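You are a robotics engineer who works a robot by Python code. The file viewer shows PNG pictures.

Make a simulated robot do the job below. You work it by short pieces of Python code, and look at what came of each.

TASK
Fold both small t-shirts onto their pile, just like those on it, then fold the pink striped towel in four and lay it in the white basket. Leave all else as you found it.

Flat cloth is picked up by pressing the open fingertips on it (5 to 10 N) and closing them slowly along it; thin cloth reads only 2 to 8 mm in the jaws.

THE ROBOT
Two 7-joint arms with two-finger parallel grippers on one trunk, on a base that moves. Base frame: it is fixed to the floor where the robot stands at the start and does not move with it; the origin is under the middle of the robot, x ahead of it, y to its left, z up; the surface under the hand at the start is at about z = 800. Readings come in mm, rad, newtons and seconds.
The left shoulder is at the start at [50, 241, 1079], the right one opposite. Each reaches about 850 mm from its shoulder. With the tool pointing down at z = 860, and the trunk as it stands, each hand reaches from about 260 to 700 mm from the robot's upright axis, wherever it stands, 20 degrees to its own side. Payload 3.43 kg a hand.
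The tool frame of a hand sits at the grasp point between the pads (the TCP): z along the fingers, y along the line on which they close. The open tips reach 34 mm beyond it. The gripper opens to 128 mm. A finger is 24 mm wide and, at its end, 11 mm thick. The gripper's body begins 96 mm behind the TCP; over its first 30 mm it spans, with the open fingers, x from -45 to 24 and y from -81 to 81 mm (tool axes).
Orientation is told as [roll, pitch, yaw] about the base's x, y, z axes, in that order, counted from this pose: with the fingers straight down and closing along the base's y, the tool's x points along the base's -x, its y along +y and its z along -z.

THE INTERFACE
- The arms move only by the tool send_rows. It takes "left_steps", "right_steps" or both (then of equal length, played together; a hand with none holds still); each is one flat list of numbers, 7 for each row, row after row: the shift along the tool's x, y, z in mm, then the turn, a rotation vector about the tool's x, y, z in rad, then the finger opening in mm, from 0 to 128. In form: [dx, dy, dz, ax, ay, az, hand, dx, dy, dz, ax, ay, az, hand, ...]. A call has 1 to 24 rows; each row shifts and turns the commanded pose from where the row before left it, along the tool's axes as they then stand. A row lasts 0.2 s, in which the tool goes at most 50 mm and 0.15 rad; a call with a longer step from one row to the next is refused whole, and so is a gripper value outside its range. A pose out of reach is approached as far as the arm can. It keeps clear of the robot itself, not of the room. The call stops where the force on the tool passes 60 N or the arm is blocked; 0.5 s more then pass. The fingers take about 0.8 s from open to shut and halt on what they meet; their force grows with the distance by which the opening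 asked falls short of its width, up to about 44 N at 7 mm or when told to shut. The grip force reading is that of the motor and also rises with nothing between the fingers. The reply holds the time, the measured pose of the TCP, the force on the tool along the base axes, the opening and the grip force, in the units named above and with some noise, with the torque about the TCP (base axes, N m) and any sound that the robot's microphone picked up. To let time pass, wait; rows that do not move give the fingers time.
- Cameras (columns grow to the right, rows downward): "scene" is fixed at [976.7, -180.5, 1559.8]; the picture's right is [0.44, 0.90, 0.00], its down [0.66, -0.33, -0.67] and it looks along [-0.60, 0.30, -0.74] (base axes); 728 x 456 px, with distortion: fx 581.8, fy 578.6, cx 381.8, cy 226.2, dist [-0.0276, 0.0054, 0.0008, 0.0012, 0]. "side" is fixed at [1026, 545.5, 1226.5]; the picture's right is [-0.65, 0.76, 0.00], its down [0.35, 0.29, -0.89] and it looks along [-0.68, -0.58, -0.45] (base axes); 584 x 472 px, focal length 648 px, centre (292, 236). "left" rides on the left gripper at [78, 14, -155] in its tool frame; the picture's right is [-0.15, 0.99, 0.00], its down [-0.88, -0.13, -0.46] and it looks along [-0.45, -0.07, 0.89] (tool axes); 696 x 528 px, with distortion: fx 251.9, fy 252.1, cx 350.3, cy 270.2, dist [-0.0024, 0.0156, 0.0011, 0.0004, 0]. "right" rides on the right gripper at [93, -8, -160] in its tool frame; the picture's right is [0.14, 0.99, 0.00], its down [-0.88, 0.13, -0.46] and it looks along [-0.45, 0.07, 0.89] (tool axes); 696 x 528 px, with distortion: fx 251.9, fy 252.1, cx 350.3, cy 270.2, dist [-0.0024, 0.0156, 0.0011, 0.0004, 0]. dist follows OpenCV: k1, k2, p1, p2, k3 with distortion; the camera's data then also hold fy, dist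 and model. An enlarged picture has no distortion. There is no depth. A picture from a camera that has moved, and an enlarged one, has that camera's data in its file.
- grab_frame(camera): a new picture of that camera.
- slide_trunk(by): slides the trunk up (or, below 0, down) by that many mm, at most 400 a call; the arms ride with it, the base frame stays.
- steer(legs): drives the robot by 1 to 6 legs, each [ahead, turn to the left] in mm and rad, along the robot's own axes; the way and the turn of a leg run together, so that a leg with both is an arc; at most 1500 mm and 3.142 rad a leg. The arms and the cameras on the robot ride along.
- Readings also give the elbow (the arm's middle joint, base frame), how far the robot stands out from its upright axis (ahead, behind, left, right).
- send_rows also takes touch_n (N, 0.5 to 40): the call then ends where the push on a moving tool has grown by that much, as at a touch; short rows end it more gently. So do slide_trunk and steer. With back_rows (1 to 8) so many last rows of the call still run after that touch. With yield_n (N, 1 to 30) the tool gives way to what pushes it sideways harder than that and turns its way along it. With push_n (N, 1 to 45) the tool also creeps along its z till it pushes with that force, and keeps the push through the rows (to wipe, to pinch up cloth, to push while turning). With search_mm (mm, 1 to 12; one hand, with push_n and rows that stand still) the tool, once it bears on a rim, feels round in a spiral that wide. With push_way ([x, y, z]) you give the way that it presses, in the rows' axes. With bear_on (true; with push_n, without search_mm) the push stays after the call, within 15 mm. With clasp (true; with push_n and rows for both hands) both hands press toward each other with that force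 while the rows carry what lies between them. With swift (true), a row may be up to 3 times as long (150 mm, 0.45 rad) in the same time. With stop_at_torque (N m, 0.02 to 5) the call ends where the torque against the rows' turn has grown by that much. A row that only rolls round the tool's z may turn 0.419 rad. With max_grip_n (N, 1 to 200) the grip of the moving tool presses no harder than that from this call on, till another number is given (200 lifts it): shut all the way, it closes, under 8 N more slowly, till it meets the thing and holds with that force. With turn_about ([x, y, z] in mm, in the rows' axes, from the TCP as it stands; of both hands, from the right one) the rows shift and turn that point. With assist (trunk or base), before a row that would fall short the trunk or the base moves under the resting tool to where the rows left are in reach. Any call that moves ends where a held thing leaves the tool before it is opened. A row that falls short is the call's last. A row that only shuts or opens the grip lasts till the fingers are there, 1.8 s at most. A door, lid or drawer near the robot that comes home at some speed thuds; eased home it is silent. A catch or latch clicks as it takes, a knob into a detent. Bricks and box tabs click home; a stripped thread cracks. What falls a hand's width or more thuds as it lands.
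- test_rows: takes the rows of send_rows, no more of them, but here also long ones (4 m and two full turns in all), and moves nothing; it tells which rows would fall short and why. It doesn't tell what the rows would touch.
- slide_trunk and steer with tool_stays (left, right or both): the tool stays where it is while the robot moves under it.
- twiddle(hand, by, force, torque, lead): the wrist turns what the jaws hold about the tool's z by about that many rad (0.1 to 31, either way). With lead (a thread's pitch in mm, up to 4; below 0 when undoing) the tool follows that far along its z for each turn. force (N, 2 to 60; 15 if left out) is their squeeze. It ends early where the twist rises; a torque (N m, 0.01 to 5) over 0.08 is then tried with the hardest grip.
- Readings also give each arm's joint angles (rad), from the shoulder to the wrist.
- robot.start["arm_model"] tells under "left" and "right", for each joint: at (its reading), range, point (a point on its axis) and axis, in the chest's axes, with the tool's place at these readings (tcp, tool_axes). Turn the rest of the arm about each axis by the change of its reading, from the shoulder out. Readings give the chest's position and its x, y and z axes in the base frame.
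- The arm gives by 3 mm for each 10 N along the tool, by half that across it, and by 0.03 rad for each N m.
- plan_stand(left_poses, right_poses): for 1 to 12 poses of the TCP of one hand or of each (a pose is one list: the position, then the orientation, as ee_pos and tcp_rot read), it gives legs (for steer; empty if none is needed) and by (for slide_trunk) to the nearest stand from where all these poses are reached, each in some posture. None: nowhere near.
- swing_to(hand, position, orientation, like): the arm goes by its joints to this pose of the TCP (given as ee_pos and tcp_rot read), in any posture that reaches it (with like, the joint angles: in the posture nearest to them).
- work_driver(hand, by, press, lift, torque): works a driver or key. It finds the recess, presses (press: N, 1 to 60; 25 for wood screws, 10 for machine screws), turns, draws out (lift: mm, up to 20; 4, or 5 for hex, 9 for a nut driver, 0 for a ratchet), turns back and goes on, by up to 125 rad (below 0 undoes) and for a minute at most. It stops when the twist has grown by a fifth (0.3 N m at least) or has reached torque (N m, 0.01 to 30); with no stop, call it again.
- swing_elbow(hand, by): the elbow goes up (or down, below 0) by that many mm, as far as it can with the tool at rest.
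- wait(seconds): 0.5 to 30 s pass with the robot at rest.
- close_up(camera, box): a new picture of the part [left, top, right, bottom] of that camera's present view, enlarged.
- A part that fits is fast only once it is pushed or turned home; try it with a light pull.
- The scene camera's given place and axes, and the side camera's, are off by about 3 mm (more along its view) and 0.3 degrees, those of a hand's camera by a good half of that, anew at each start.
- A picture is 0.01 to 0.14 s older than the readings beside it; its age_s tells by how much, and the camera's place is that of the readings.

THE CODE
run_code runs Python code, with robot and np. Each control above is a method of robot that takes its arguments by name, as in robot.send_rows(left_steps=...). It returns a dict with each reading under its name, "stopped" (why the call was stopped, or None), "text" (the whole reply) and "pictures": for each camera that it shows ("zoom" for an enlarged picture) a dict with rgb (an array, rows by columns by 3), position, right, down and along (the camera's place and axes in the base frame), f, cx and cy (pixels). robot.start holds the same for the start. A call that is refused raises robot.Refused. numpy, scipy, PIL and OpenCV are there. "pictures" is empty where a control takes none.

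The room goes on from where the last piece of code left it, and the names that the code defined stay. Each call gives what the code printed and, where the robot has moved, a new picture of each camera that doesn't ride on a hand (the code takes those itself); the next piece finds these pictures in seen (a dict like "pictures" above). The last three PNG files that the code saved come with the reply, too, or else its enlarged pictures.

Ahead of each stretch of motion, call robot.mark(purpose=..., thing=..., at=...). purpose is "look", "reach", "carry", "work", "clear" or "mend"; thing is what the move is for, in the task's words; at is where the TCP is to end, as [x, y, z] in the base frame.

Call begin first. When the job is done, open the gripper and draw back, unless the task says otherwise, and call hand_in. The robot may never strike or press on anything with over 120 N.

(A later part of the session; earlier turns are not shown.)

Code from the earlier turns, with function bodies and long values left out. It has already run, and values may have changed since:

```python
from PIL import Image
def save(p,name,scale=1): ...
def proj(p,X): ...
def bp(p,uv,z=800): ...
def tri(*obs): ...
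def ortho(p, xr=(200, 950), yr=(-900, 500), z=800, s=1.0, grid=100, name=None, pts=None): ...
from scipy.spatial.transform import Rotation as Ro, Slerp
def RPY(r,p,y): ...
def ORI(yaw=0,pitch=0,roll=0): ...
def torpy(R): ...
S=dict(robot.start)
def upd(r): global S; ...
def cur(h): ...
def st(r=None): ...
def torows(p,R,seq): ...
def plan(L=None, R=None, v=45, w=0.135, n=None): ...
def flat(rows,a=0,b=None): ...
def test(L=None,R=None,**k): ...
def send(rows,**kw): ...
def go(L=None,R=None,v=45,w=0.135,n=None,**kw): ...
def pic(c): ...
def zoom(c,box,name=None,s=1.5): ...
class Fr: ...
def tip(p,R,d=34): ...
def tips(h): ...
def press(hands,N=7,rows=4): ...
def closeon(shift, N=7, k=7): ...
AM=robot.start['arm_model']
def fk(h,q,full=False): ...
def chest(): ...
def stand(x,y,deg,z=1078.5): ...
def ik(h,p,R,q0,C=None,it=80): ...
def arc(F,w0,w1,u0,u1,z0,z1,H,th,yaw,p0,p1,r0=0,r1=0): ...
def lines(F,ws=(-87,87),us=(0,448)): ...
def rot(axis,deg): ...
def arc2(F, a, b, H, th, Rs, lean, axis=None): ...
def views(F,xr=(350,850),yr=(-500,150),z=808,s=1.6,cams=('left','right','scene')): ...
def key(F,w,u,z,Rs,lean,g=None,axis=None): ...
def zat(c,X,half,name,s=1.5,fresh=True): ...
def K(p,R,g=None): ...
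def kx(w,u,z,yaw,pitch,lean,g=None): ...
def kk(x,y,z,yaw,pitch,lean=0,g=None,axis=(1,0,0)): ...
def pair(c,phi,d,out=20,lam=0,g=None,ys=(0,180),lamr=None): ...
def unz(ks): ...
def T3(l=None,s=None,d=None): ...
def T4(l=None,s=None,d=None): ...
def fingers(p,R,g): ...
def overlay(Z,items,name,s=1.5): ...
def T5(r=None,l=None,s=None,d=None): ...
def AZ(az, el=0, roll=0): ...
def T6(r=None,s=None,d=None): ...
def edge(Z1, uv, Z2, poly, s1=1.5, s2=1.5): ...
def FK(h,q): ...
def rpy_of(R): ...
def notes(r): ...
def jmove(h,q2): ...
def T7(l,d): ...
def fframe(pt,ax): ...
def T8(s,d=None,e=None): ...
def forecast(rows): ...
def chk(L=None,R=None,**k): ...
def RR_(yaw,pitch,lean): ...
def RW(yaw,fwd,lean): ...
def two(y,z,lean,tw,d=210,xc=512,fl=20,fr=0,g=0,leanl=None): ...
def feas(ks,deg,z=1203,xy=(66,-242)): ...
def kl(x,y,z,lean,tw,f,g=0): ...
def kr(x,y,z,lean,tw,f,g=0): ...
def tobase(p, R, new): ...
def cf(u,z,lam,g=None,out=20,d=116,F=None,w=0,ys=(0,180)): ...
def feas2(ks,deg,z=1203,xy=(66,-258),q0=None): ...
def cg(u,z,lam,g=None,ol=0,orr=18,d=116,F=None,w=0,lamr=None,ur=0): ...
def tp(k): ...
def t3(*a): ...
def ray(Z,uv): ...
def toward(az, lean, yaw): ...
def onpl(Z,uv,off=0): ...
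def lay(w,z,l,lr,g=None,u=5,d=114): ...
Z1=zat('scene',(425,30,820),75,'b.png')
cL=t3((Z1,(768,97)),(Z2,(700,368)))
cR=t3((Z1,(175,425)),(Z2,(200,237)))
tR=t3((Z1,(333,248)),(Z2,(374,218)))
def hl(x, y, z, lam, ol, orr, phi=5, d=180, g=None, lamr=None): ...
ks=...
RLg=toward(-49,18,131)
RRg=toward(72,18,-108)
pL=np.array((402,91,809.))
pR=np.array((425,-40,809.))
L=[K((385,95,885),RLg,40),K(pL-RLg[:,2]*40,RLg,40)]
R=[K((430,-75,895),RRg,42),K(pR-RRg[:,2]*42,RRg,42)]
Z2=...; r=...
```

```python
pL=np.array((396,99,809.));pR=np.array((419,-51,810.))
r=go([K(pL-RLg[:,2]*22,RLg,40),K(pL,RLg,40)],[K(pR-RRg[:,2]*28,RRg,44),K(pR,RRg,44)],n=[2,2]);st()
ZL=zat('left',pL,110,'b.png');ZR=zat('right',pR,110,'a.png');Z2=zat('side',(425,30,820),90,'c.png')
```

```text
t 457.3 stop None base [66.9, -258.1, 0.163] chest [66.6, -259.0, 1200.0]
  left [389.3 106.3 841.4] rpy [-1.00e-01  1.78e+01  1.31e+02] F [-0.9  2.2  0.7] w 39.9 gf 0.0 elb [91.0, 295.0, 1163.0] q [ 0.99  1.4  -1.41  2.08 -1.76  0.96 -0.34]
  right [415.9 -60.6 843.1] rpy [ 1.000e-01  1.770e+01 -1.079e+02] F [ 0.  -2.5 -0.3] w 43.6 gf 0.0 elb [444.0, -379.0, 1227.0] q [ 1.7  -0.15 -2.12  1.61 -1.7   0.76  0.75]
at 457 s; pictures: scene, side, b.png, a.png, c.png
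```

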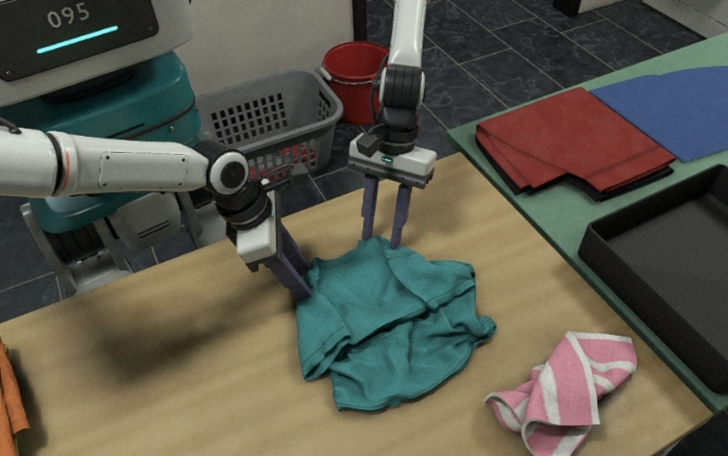

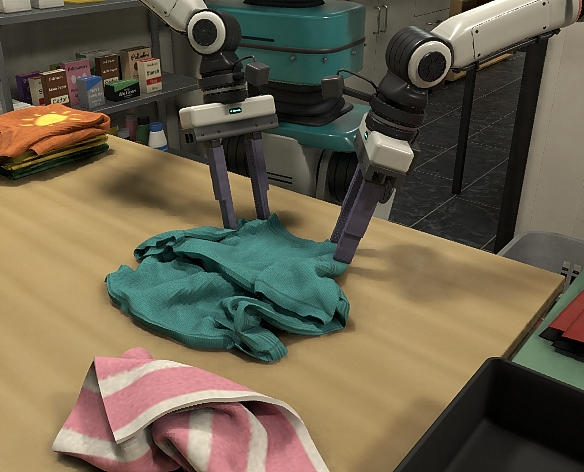

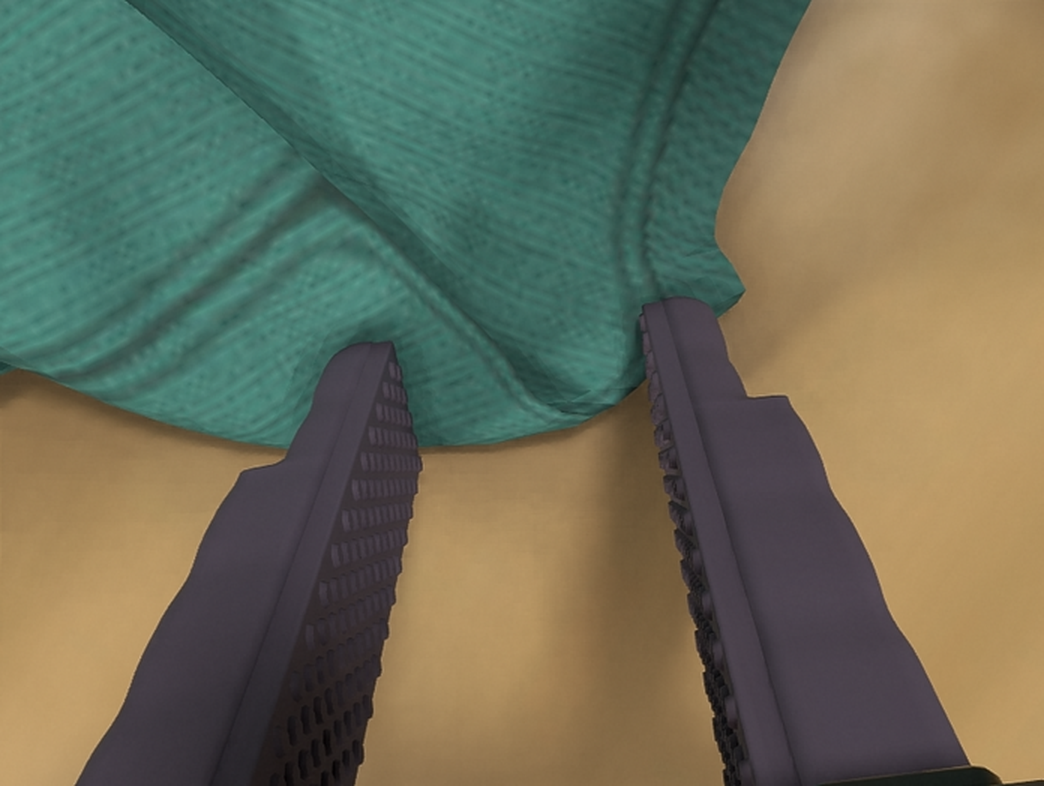

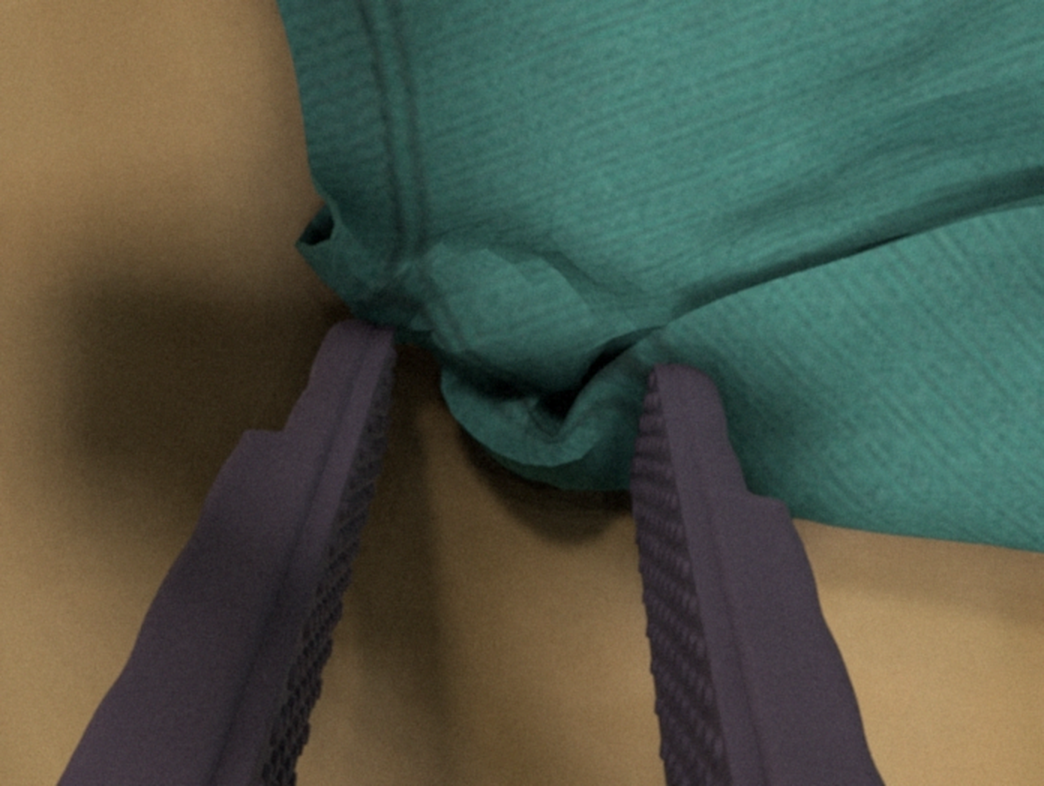

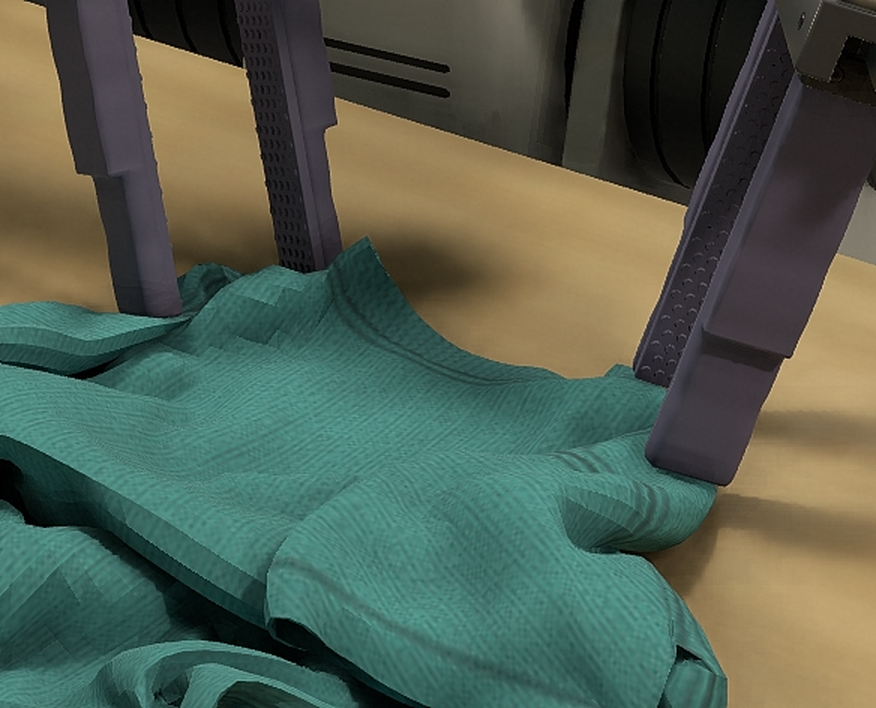

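```python
r=press(['left','right'],5,3)
r=closeon({'left':0,'right':0},5);notes(r);st();print(tips('left'),tips('right'))
ZL=zat('left',pL,110,'b.png');ZR=zat('right',pR,110,'a.png');Z2=zat('side',(425,30,820),90,'c.png')
```

```text
! left joints allow a turn about the tool's z of: [2.618, -3.316]
  ! right joints allow a turn about the tool's z of: [2.967, -3.665]
  ! stops so far: 2
t 460.9 stop None base [66.9, -258.1, 0.163] chest [66.1, -259.3, 1200.1]
  left [390.6 104.8 836.3] rpy [ -0.2  18.3 131. ] F [-1.9  3.   4.6] w 2.6 gf 44.2 elb [92.0, 295.0, 1161.0] q [ 0.98  1.39 -1.42  2.07 -1.77  0.94 -0.34]
  right [415.8 -59.1 837.7] rpy [   0.3   17.9 -108. ] F [-0.3 -2.4  5.1] w 4.0 gf 43.5 elb [443.0, -376.0, 1223.0] q [ 1.68 -0.16 -2.13  1.6  -1.72  0.76  0.76]
[397.66945188  96.81680187 804.01546194] [419.18720448 -49.22688562 805.34187184]
at 461 s; pictures: scene, side, b.png, a.png, c.png
```

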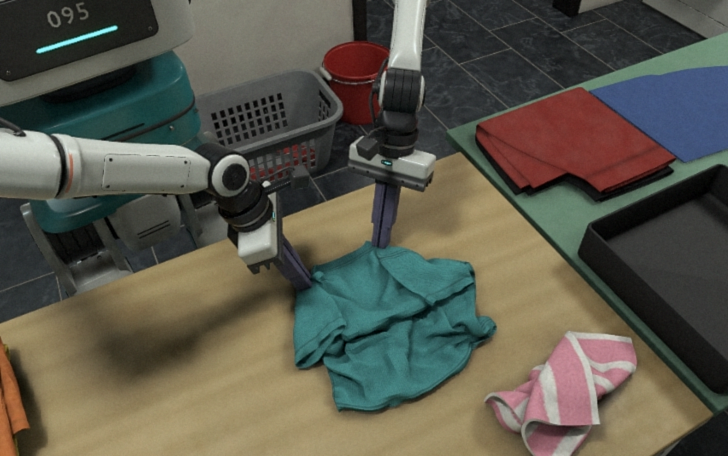

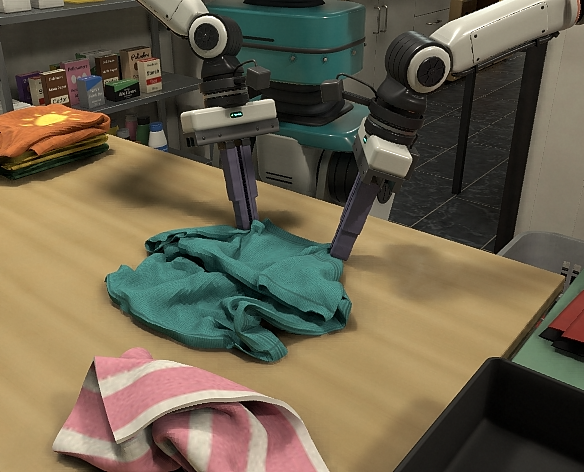

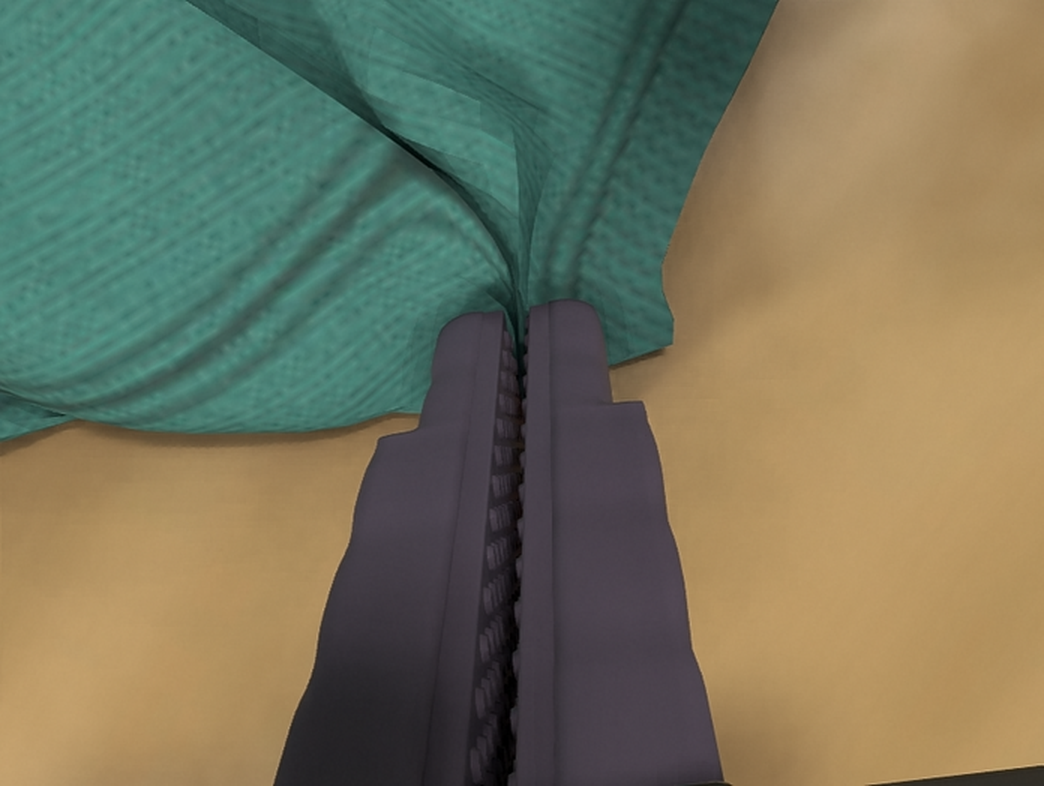

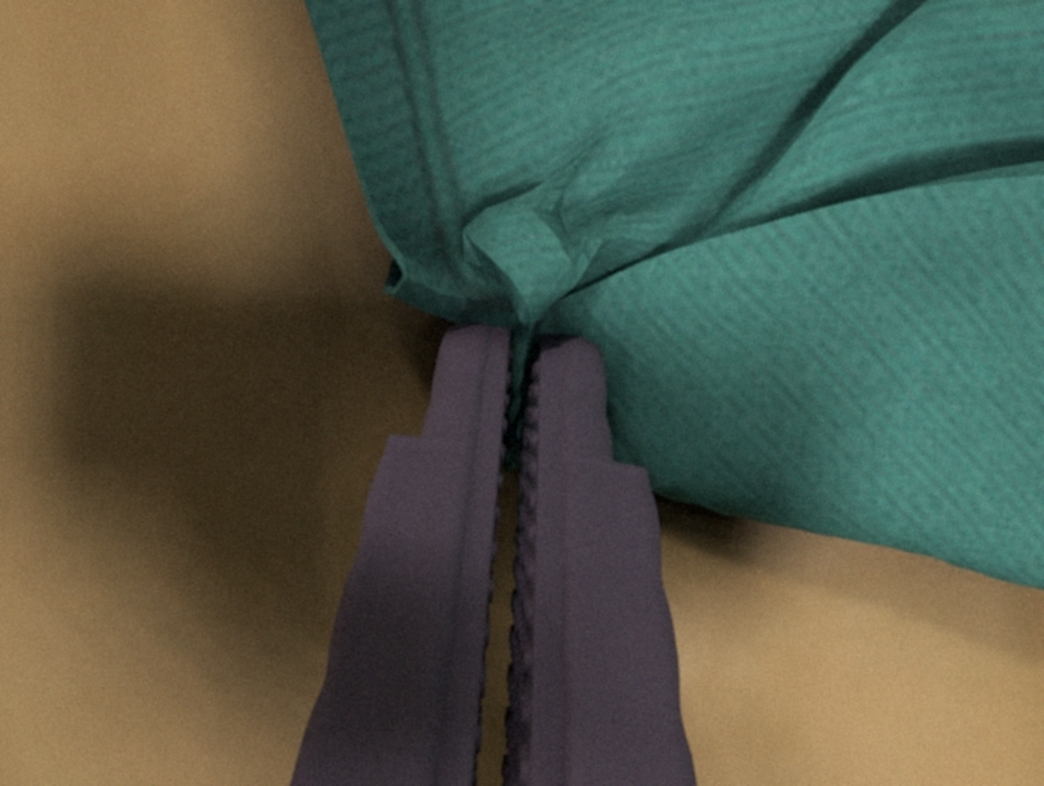

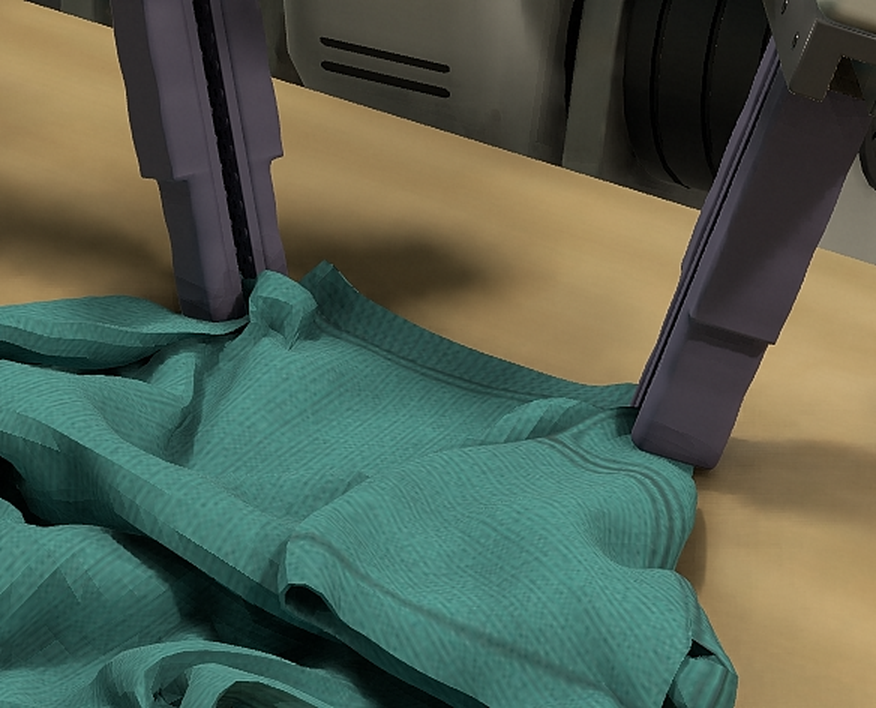

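```python
k1=(K((402,98,850),toward(-55,18,122)),K((424,-52,850),toward(78,18,-102)))
ks=[k1,pair((450,20,960),95,158,17,-8),pair((500,5,1110),90,164,16,-20),pair((520,-30,1250),80,166,15,-28),hl(520,-130,1268,-34,10,14,50,166),hl(505,-260,1268,-38,4,16,22,166)]
L,R=unz(ks);ok=chk(L,R,v=42)
ks2=[hl(487,-395,1258,-42,0,18,6,166),hl(486,-412,1225,-42,0,18,5,166),hl(482,-360,1178,-42,0,18,5,166),hl(477,-290,1110,-40,0,18,5,166),hl(473,-230,1052,-36,2,16,5,166,lamr=-22)]
feas2(ks+ks2,9.3)
ks3=[hl(473,-230,1052,-36,2,16,5,166,lamr=-22),hl(467,-160,982,-30,4,14,5,166,lamr=-16),hl(461,-90,912,-24,8,10,5,166,lamr=-10),hl(455,-20,846,-18,12,6,5,166,lamr=-3),hl(452,12,826,-15,14,4,5,166,lamr=0)]
feas2(ks3,30)
```

```text
23 rows; right hand would fall short: row 20, 21, 22 (row 20: the arm would meet the robot's body; short by 24.0 mm and 0.122 rad; no clear posture reaches the last pose from here; it does with the base -100.0 mm ahead and 0.0 to the left; it does with the tool turned by [0.105, 0.227, -0.07] rad about the base axes; with assist the robot looks for a place from which the rows are in reach)
   left lowest elbow (0, array([  91.,  295., 1167.])) limit margin (np.float64(0.19), 'j6', 13) q end [ 1.83  0.21 -0.98  1.1  -1.32  1.66 -1.87]
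   right lowest elbow (0, array([ 445., -386., 1236.])) limit margin (np.float64(0.12), 'j6', 22) q end [ 2.79  0.05 -1.85  1.65 -0.93  1.88  0.94]
9.3
   1203
   left 0/0.43 j4 | 0/0.56 j4 | 0/0.39 j6 | 0/0.20 j6 | 0/0.27 j6 | 0/0.36 j6 | 0/0.25 j2 | 0/0.24 j2 | 0/0.44 j2 | 0/0.59 j6 | 0/0.55 j6
   right 0/0.32 j2 | 0/0.42 j2 | 0/0.48 j2 | 0/0.47 j2 | 0/0.31 j6 | 0/0.13 j6 | 0/0.06 j6 | 0/0.10 j1 | 0/0.19 j1 | 0/0.23 j2 | 0/0.26 j2
30
   1203
   left 0/0.22 j2 | 0/0.31 j2 | 0/0.17 j7 | 17/0.02 j7 | 35/0.02 j7
   right 0/0.33 j4 | 0/0.47 j4 | 0/0.36 j2 | 0/0.26 j2 | 0/0.23 j2
at 461 s; pictures: scene, side
```

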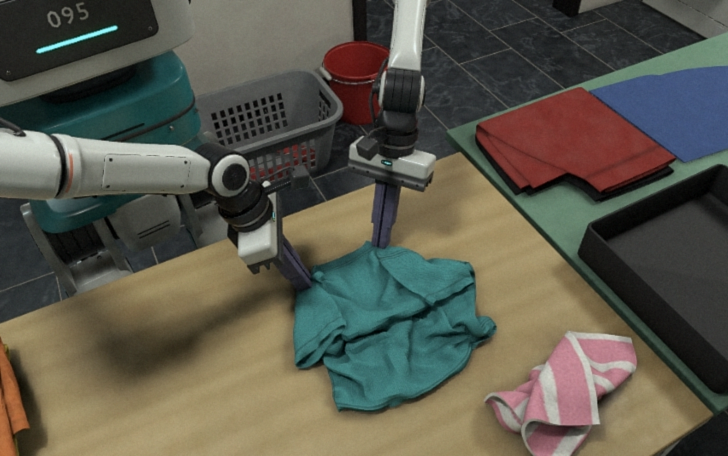

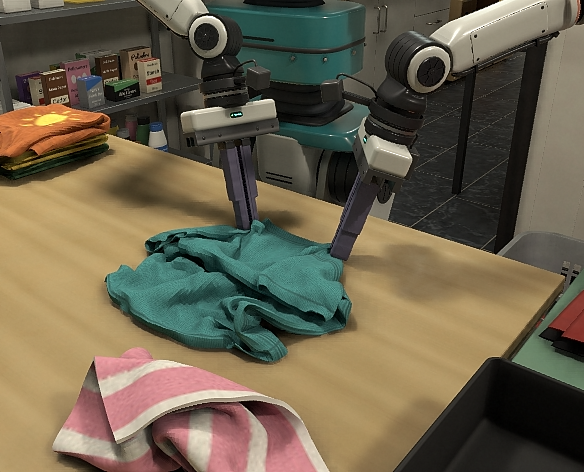

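```python
def spheres(h,k):
    p,R=k[0],k[1];c=(78,14,-155) if h=='left' else (93,-8,-160)
    P=[((0,0,20),15),((0,0,-30),18),((0,0,-75),22),((-10,55,-118),38),((-10,-55,-118),38),((-10,0,-118),40),((0,0,-175),48),((0,0,-235),58),((c[0]+5,c[1],c[2]-12),32),((c[0]*.5,c[1],c[2]-20),22)]
    return np.array([p+R@np.array(a) for a,_ in P]),np.array([r for _,r in P])
def clear(k):
    a,ra=spheres('left',k[0]);b,rb=spheres('right',k[1]);return (np.linalg.norm(a[:,None]-b[None],axis=2)-ra[:,None]-rb[None]).min().round()
print('known good',clear(lay(0,900,-20,-25)),clear(cf(-220,813,0)),clear(cg(0,806,-8,lamr=-5)))
def hv(x,y,z,phi,l,r,d=166,g=None):
    # l,r = (lam, fwd, twist) in the pair's frame; cameras inward at twist 0
    Z=rot((0,0,1),phi);e=Z[:,0];c=np.array((x,y,z),float)
    Rl=Z@rot((1,0,0),l[0])@rot((0,1,0),-l[1])@ORI(l[2]);Rr=Z@rot((1,0,0),r[0])@rot((0,1,0),-r[1])@ORI(180+r[2])
    return K(c+e*d/2,Rl,g),K(c-e*d/2,Rr,g)
def tst(ks,deg=None):
    if deg is not None:
        ks=[tuple(tobase(t[0],t[1],(66.5,-259,deg))+(t[2],) for t in k) for k in ks]
    L,R=unz(ks);r=robot.test_rows(**flat(plan(L,R,v=1e4,w=10)));print(r['text'][:400])
A=[k1,pair((450,20,960),95,158,17,-8),pair((500,5,1110),90,164,16,-20),pair((520,-30,1250),80,166,15,-28),
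   hv(530,-130,1268,50,(-38,0,20),(-30,-4,15)),hv(520,-270,1268,22,(-42,10,30),(-25,2,28)),hv(515,-395,1258,8,(-44,14,35),(-22,4,35))]
B=[hv(515,-412,1225,8,(-44,14,35),(-22,4,35)),hv(508,-360,1178,8,(-42,12,35),(-22,4,35)),hv(498,-290,1110,8,(-40,8,35),(-22,2,35)),hv(490,-230,1052,8,(-36,4,35),(-18,0,35))]
C=[B[-1],hv(480,-160,982,8,(-30,0,35),(-14,0,35)),hv(470,-90,912,8,(-24,-4,35),(-8,0,35)),hv(460,-20,846,8,(-18,-6,35),(-2,0,35)),hv(456,12,826,8,(-15,-8,35),(0,0,35))]
print([clear(k) for k in A+B+C]);tst(A+B);feas2(A+B,9.3);feas2(C,30);tst(C,30)
```

```text
known good 21.0 22.0 64.0
[np.float64(36.0), np.float64(40.0), np.float64(39.0), np.float64(33.0), np.float64(-34.0), np.float64(-32.0), np.float64(-28.0), np.float64(-28.0), np.float64(-23.0), np.float64(-21.0), np.float64(-26.0), np.float64(-26.0), np.float64(-19.0), np.float64(-14.0), np.float64(-10.0), np.float64(-3.0)]
every row is in reach
9.3
   1203
   left 0/0.43 j4 | 0/0.56 j4 | 0/0.39 j6 | 0/0.20 j6 | 0/0.38 j6 | 0/0.56 j6 | 0/0.37 j2 | 0/0.35 j2 | 0/0.51 j2 | 0/0.71 j2 | 0/0.68 j6
   right 0/0.32 j2 | 0/0.42 j2 | 0/0.48 j2 | 0/0.47 j2 | 0/0.02 j6 | 0/0.02 j6 | 0/0.02 j6 | 0/0.09 j6 | 0/0.23 j6 | 0/0.40 j6 | 0/0.42 j2
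30
   1203
   left 0/0.29 j2 | 0/0.36 j2 | 0/0.39 j2 | 0/0.40 j2 | 0/0.33 j2
   right 0/0.44 j4 | 0/0.54 j3 | 0/0.49 j3 | 0/0.35 j2 | 0/0.28 j2
every row is in reach
at 461 s; pictures: scene, side
```

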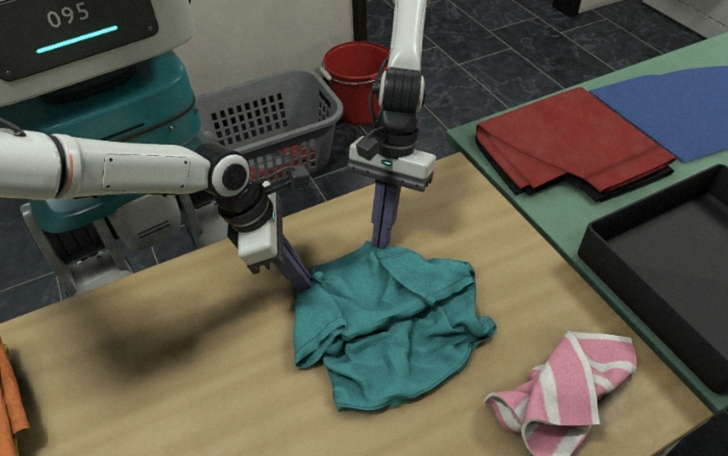

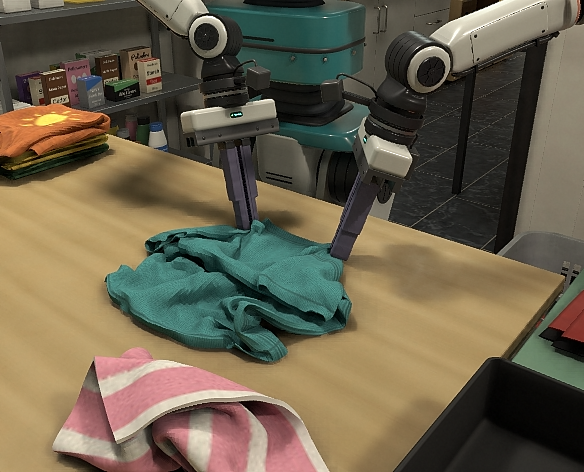

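```python
from scipy.optimize import minimize
RG={h:np.array(AM[h]['range']) for h in('left','right')}
def opt(x,y,z,phi,degs,p0,qs,d=166,nom=None,rmin=305):
    def ev(p):
        k=hv(x,y,z,phi,p[:3],p[3:],d);c=0;out={}
        a,ra=spheres('left',k[0]);b,rb=spheres('right',k[1]);cl=(np.linalg.norm(a[:,None]-b[None],axis=2)-ra[:,None]-rb[None]).min()
        c+=max(0,22-cl)**2
        for dg in degs:
            for j,h in enumerate(('left','right')):
                q,e1,e2=ik(h,k[j][0],k[j][1],qs[dg,h],stand(66.5,-259,dg,1201),it=30);m=np.minimum(q-RG[h][:,0],RG[h][:,1]-q)
                c+=(e1+e2*300)**2*(e1+e2*300>1)+(np.maximum(0,.2-m)**2).sum()*1e4;out[dg,h]=q
        for j in(0,1):
            w=k[j][0]-k[j][1][:,2]*236
            if w[2]>1130:c+=max(0,rmin-np.hypot(w[0]-66,w[1]+259))**2*.2
        c+=((p-p0)**2).sum()*.01+(0 if nom is None else ((p-nom)**2).sum()*.01)
        return c,out,cl
    r=minimize(lambda p:ev(p)[0],p0,method='Nelder-Mead',options=dict(maxfev=260,xatol=.5,fatol=.2,initial_simplex=np.vstack([p0,p0+np.eye(6)*10])))
    c,out,cl=ev(r.x);return r.x,c,out,cl
import time;t0=time.time()
qs={(dg,h):np.array(S[h+'_joint angles']) for dg in(9.3,) for h in('left','right')}
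for k in A[:4]:
    for j,h in enumerate(('left','right')): qs[9.3,h]=ik(h,k[j][0],k[j][1],qs[9.3,h],stand(66.5,-259,9.3,1201))[0]
p0=np.array([-28,-15,0,-28,15,0.]);PP=[]
for (x,y,z,phi) in[(535,-130,1268,55),(530,-270,1268,28),(520,-395,1258,10),(520,-412,1225,8),(500,-290,1110,8)]:
    p0,c,qs,cl=opt(x,y,z,phi,[9.3],p0,qs,nom=np.array([-35,0,0,-35,10,0]));PP.append((x,y,z,phi,p0));print((x,y,z,phi),p0.round(),round(c),round(cl),round(time.time()-t0))
```

```text
(535, -130, 1268, 55) [-33. -13.  -0. -26.  12.   2.] 3 22 0
(530, -270, 1268, 28) [-34.  -8.   0. -19.  11.  -2.] 4 22 1
(520, -395, 1258, 10) [-45.  -3.  -3.  -6.  13.   0.] 13 85 1
(520, -412, 1225, 8) [-43.   1.  -2. -16.  13.   1.] 6 49 1
(500, -290, 1110, 8) [-40.  -1.  -0. -21.   8.  -3.] 3 22 2
at 461 s; pictures: none, as the robot has not moved
```

```python
q30={(30,h):qs[9.3,h].copy() for h in('left','right')}
k=hv(490,-230,1052,8,p0[:3],p0[3:])
for dg in(15,20,25,30):
    for j,h in enumerate(('left','right')): q30[30,h]=ik(h,k[j][0],k[j][1],q30[30,h],stand(66.5,-259,dg,1201))[0]
q2={**qs,**q30}
pm,c,q2,cl=opt(490,-230,1052,8,[9.3,30],p0,q2,nom=np.array([-35,0,10,-25,5,0]));print(pm.round(),round(c),round(cl))
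q3={k:v for k,v in q2.items() if k[0]==30};p1=pm;PC=[]
for (x,y,z,phi) in[(480,-160,982,8),(470,-90,912,8),(460,-20,846,8),(456,12,826,8)]:
    p1,c,q3,cl=opt(x,y,z,phi,[30],p1,q3,nom=np.array([-25,0,15,-15,5,0]));PC.append((x,y,z,phi,p1));print((x,y,z),p1.round(),round(c),round(cl))
mk=lambda t:hv(*t[:4],t[4][:3],t[4][3:])
A=A[:4]+[mk(t) for t in PP[:3]];B=[mk(PP[3]),mk((510,-355,1172,8,(PP[3][4]+PP[4][4])/2)),mk(PP[4]),mk((490,-230,1052,8,pm))];C=[mk(t) for t in PC]
def minclear(ks):
    m=[]
    for a,b in zip(ks,ks[1:]):
        mm=999
        for t in np.linspace(0,1,7):
            k=[(a[j][0]+(b[j][0]-a[j][0])*t,a[j][1]@Ro.from_rotvec(Ro.from_matrix(a[j][1].T@b[j][1]).as_rotvec()*t).as_matrix()) for j in(0,1)];mm=min(mm,clear(k))
        m.append(float(mm))
    return m
print(minclear(A+B+C));tst(A+B);tst([B[-1]]+C,30)
```

```text
[-41.  -2.   3. -21.   8.  -2.] 1 22
(480, -160, 982) [-39.  -3.   8. -16.   5.  -4.] 3 22
(470, -90, 912) [-37.  -2.   8. -13.   3.  -4.] 2 22
(460, -20, 846) [-33.  -3.  13.  -7.  -2.  -4.] 3 23
(456, 12, 826) [-29.  -1.  14.  -2.  -4.  -1.] 3 23
[34.0, 39.0, 33.0, 22.0, 18.0, 22.0, 49.0, 35.0, 22.0, 22.0, 22.0, 22.0, 22.0, 23.0]
every row is in reach
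every row is in reach
at 461 s; pictures: scene, side
```

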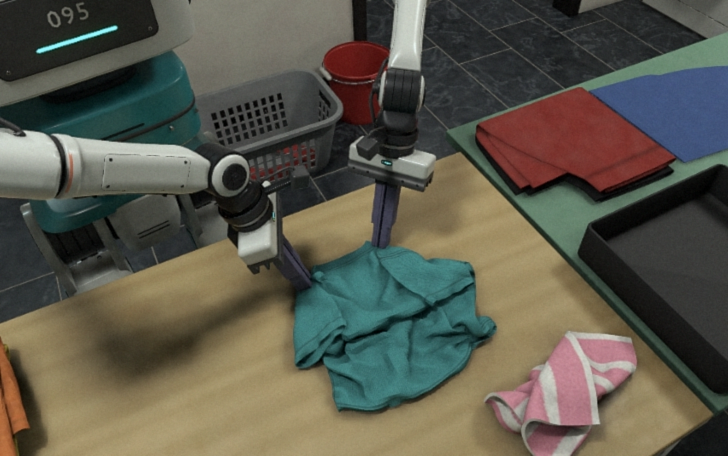

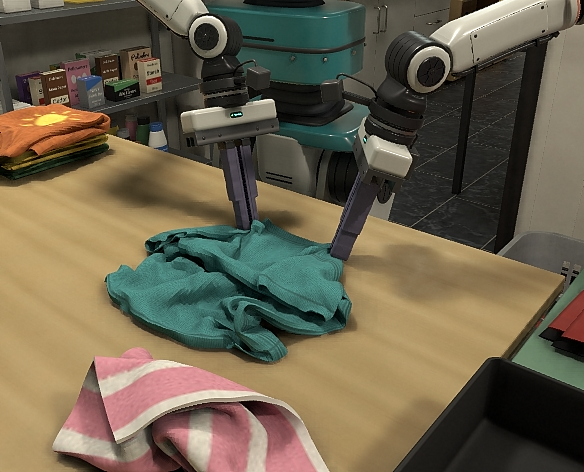

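```python
robot.mark(purpose='carry',thing='teal t-shirt',at=[600,-370,1285])
L,R=unz(A[:6]);r=go(L,R,v=40);notes(r);st()
zat('side',(530,-270,1000),250,'c.png')
pl_=pic('left');pr=pic('right');Image.fromarray(np.hstack([pl_['rgb'],pr['rgb']]).astype(np.uint8)).save('b.png')
```

```text
! left joints allow a turn about the tool's z of: [1.047, -5.061]
  ! right joints allow a turn about the tool's z of: [2.443, -3.84]
  ! stops so far: 2
t 466.2 stop None base [66.9, -258.0, 0.163] chest [66.8, -258.6, 1199.7]
  left [ 599.8 -211.7 1293.1] rpy [-34.6   7.   23.5] F [-0.7 -0.8 -0.1] w 2.6 gf 44.2 elb [363.0, 47.0, 1306.0] q [ 1.88  0.1  -1.    0.85 -1.34  1.72 -1.9 ]
  right [ 449.3 -300.9 1298. ] rpy [  19.4   10.4 -149.8] F [-1.  -2.7 -0.4] w 3.6 gf 44.2 elb [309.0, -542.0, 1464.0] q [ 2.66  0.32 -1.82  1.61 -0.92  1.82  0.82]
at 468 s; pictures: scene, side, c.png, b.png
```

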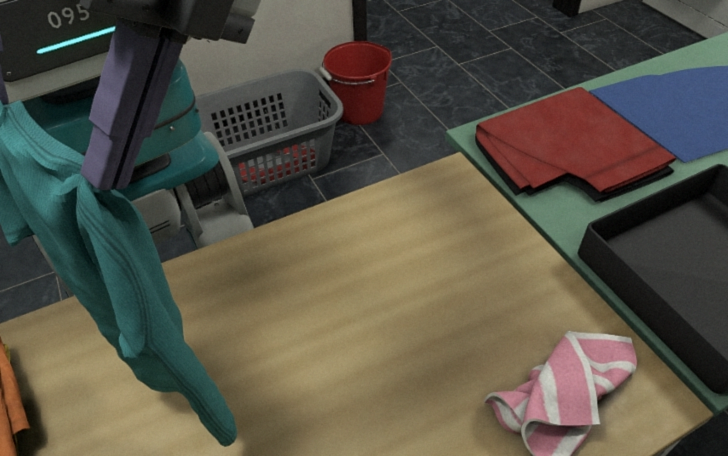

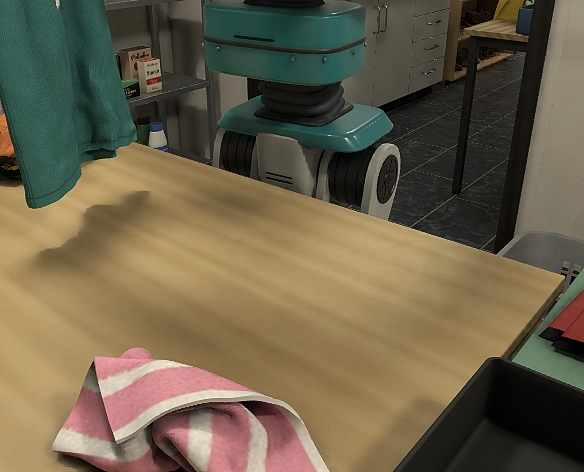

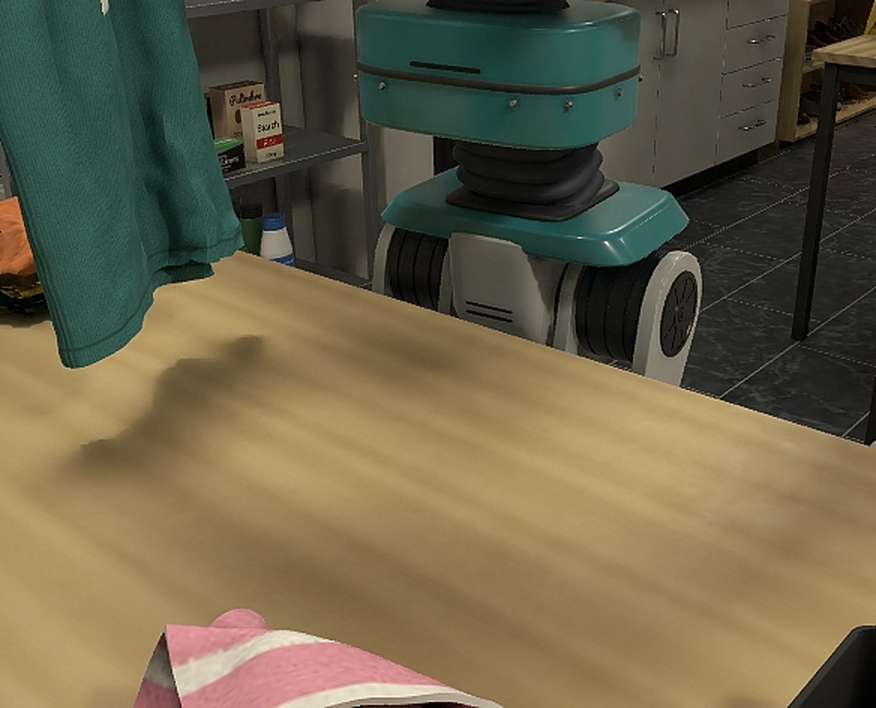

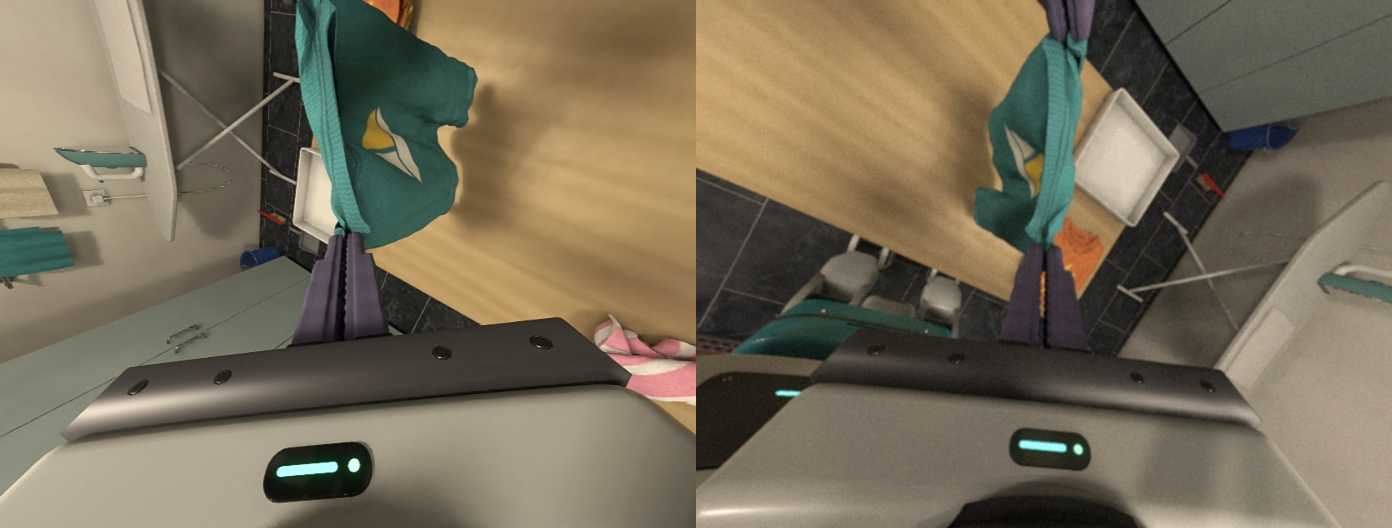

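```python
print(tri((pic('scene'),(228,445)),(pic('side'),(35,207))))
B=[mk((520,-405,1264,9,PP[2][4])),mk((519,-410,1240,8,PP[3][4])),mk((513,-348,1196,8,(PP[3][4]+PP[4][4])/2)),mk((502,-280,1125,8,PP[4][4])),mk((490,-222,1060,8,pm))]
L,R=unz(B)
if chk(L,R,v=36):
    r=go(L,R,v=36);notes(r);st()
    zat('side',(530,-300,900),200,'c.png')
    pl_=pic('left');pr=pic('right');Image.fromarray(np.hstack([pl_['rgb'],pr['rgb']]).astype(np.uint8)).save('b.png')
```

```text
(array([ 649.5, -224.8,  868.7]), [0.0, 0.0])
16 rows; every row is in reach
   left lowest elbow (15, array([ 341.,  143., 1147.])) limit margin (np.float64(0.13), 'j2', 4) q end [ 1.35  0.42 -1.03  1.45 -1.38  1.42 -2.15]
   right lowest elbow (4, array([ 279., -664., 1424.])) limit margin (np.float64(0.15), 'j6', 5) q end [ 2.44 -0.05 -1.97  1.78 -0.88  1.45  1.52]
  ! left joints allow a turn about the tool's z of: [0.873, -5.934]
  ! right joints allow a turn about the tool's z of: [1.396, -4.712]
  ! stops so far: 2
t 473.3 stop None base [66.9, -258.2, 0.163] chest [66.7, -258.8, 1199.1]
  left [ 570.5 -188.6 1085.4] rpy [-41.3   3.4   8.8] F [-2.3 -1.7 -0.1] w 2.6 gf 44.6 elb [341.0, 142.9, 1149.0] q [ 1.36  0.42 -1.04  1.44 -1.37  1.41 -2.15]
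  right [ 401.7 -222.7 1091.5] rpy [  20.2    8.2 -171.6] F [-1.1 -2.5 -1.1] w 3.6 gf 44.0 elb [350.0, -423.0, 1431.0] q [ 2.44 -0.05 -1.97  1.79 -0.88  1.45  1.52]
at 475 s; pictures: scene, side, c.png, b.png
```

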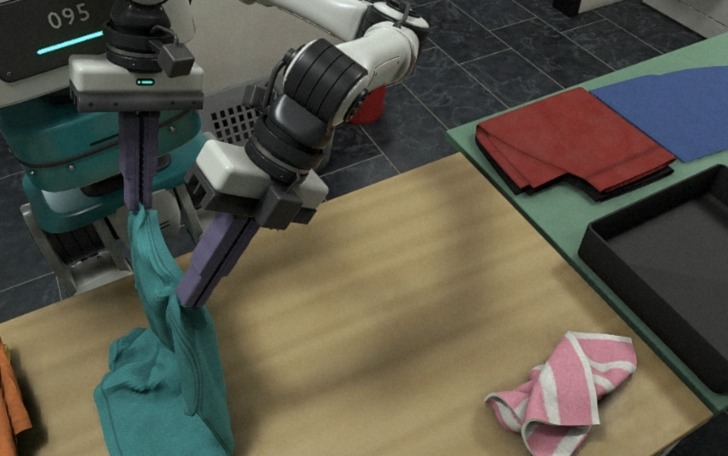

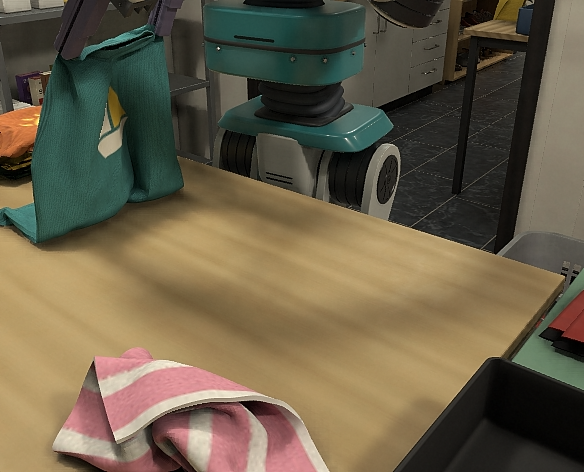

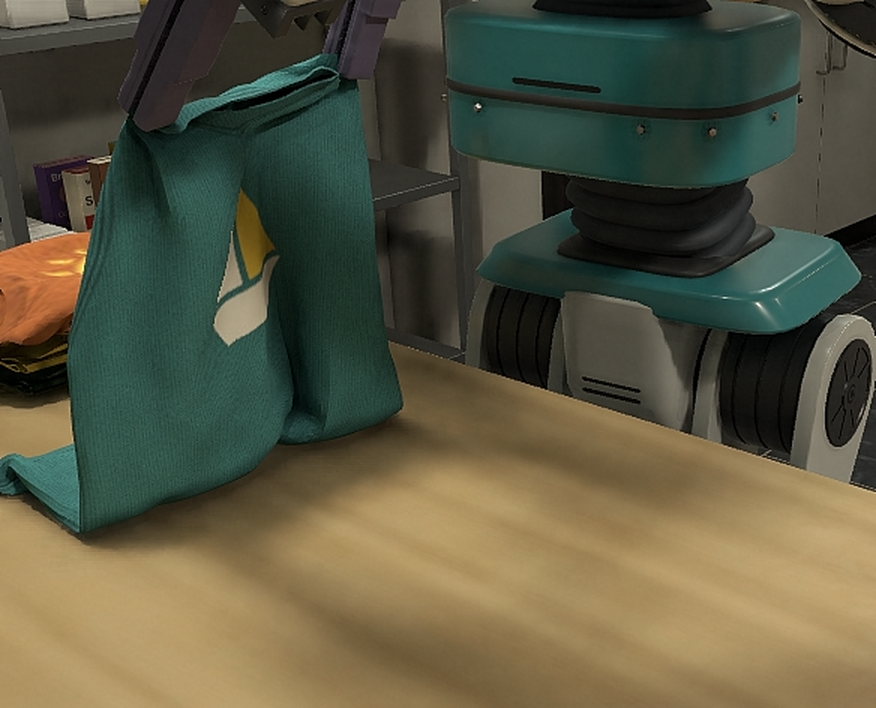

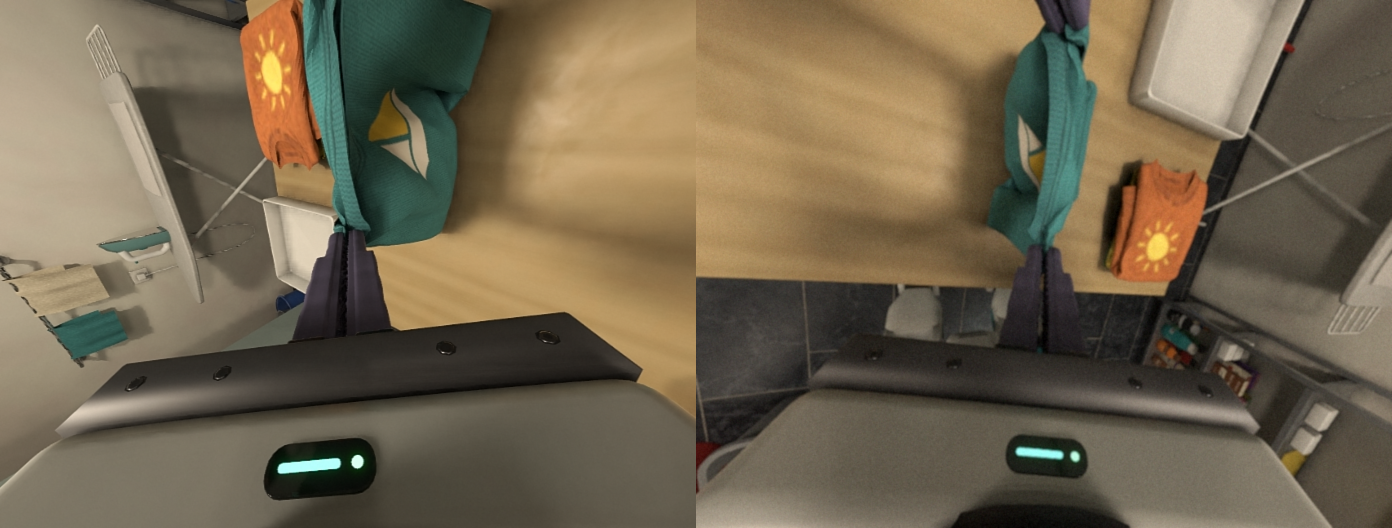

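```python
r=upd(robot.steer(legs=[[0,0.40]],tool_stays='both'));notes(r);st();print(tips('left'),tips('right'))
q3={(32,h):np.array(S[h+'_joint angles']) for h in('left','right')};p1=pm;PC=[]
for (x,y,z,phi) in[(484,-150,992,8),(478,-75,920,8),(470,-5,852,8),(464,38,826,8)]:
    p1,c,q3,cl=opt(x,y,z,phi,[32],p1,q3,d=178,nom=np.array([-25,0,15,-15,5,0]));PC.append((x,y,z,phi,p1));print((x,y,z),p1.round(),round(c),round(cl))
C=[hv(*t[:4],t[4][:3],t[4][3:],d=178) for t in PC];L,R=unz(C);chk(L,R,v=36)
```

```text
! stops so far: 2
t 478.7 stop None base [67.3, -258.0, 0.559] chest [66.6, -259.2, 1199.7]
  left [ 569.8 -187.2 1086. ] rpy [-40.9   3.3   9.2] F [-0.9 -0.2  0.2] w 2.6 gf 43.7 elb [279.0, 57.0, 1188.0] q [ 1.5  -0.22 -1.11  0.79 -1.34  1.49 -2.52]
  right [ 401.5 -221.9 1091.3] rpy [  20.4    8.5 -171.2] F [-0.3 -2.7 -0.9] w 3.6 gf 44.4 elb [420.0, -404.0, 1449.0] q [ 2.58  0.28 -2.15  2.12 -0.82  1.42  1.76]
[ 571.8990105  -209.41613604 1060.34775928] [ 407.95688244 -232.89150544 1059.78023672]
(484, -150, 992) [-38.  -2.   8. -15.   6.  -3.] 3 22
(478, -75, 920) [-37.  -2.  11. -13.   6.  -4.] 2 22
(470, -5, 852) [-34.   2.  15.  -8.  -2.  -7.] 4 22
(464, 38, 826) [-27.   3.  18.   1.  -3.  -4.] 5 22
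11 rows; every row is in reach
   left lowest elbow (8, array([ 229.,  132., 1106.])) limit margin (np.float64(0.2), 'j7', 10) q end [ 1.25  0.08 -1.27  0.62 -1.5   1.39 -2.81]
   right lowest elbow (10, array([ 446., -216., 1268.])) limit margin (np.float64(0.2), 'j2', 8) q end [ 1.84 -0.2  -2.27  1.38 -1.01  0.91  1.76]
at 480 s; pictures: scene, side
```

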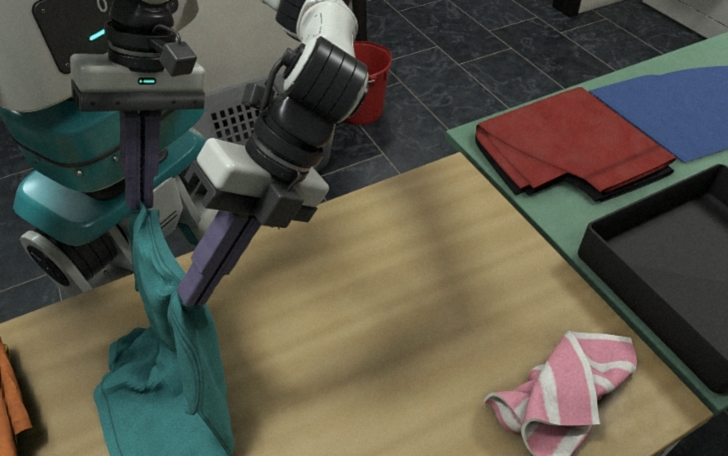

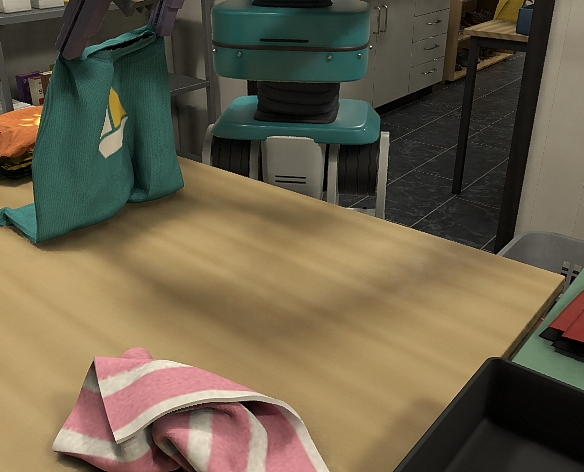

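```python
r=go(L,R,v=36);notes(r);st()
zat('side',(500,-150,830),200,'c.png');ortho(pic('scene'),(230,800),(-480,150),z=808,s=1.5,name='a.png')
pl_=pic('left');pr=pic('right');Image.fromarray(np.hstack([pl_['rgb'],pr['rgb']]).astype(np.uint8)).save('b.png')
```

```text
! left joints allow a turn about the tool's z of: [0.175, -5.76]
  ! right joints allow a turn about the tool's z of: [1.222, -4.887]
  ! stops so far: 2
t 482.4 stop None base [67.3, -257.9, 0.559] chest [66.5, -259.0, 1199.1]
  left [547.9  65.9 856. ] rpy [-26.5   5.9  24.9] F [-3.2 -2.   0.4] w 2.6 gf 44.0 elb [227.0, 136.0, 1107.0] q [ 1.25  0.08 -1.28  0.61 -1.5   1.39 -2.81]
  right [377.6  25.1 860.2] rpy [-1.00e-01 -2.60e+00 -1.76e+02] F [ 2.4 -3.9 -1. ] w 3.6 gf 44.3 elb [457.0, -223.0, 1251.0] q [ 1.78 -0.15 -2.18  1.38 -1.13  0.99  1.81]
at 483 s; pictures: scene, side, c.png, a.png, b.png
```

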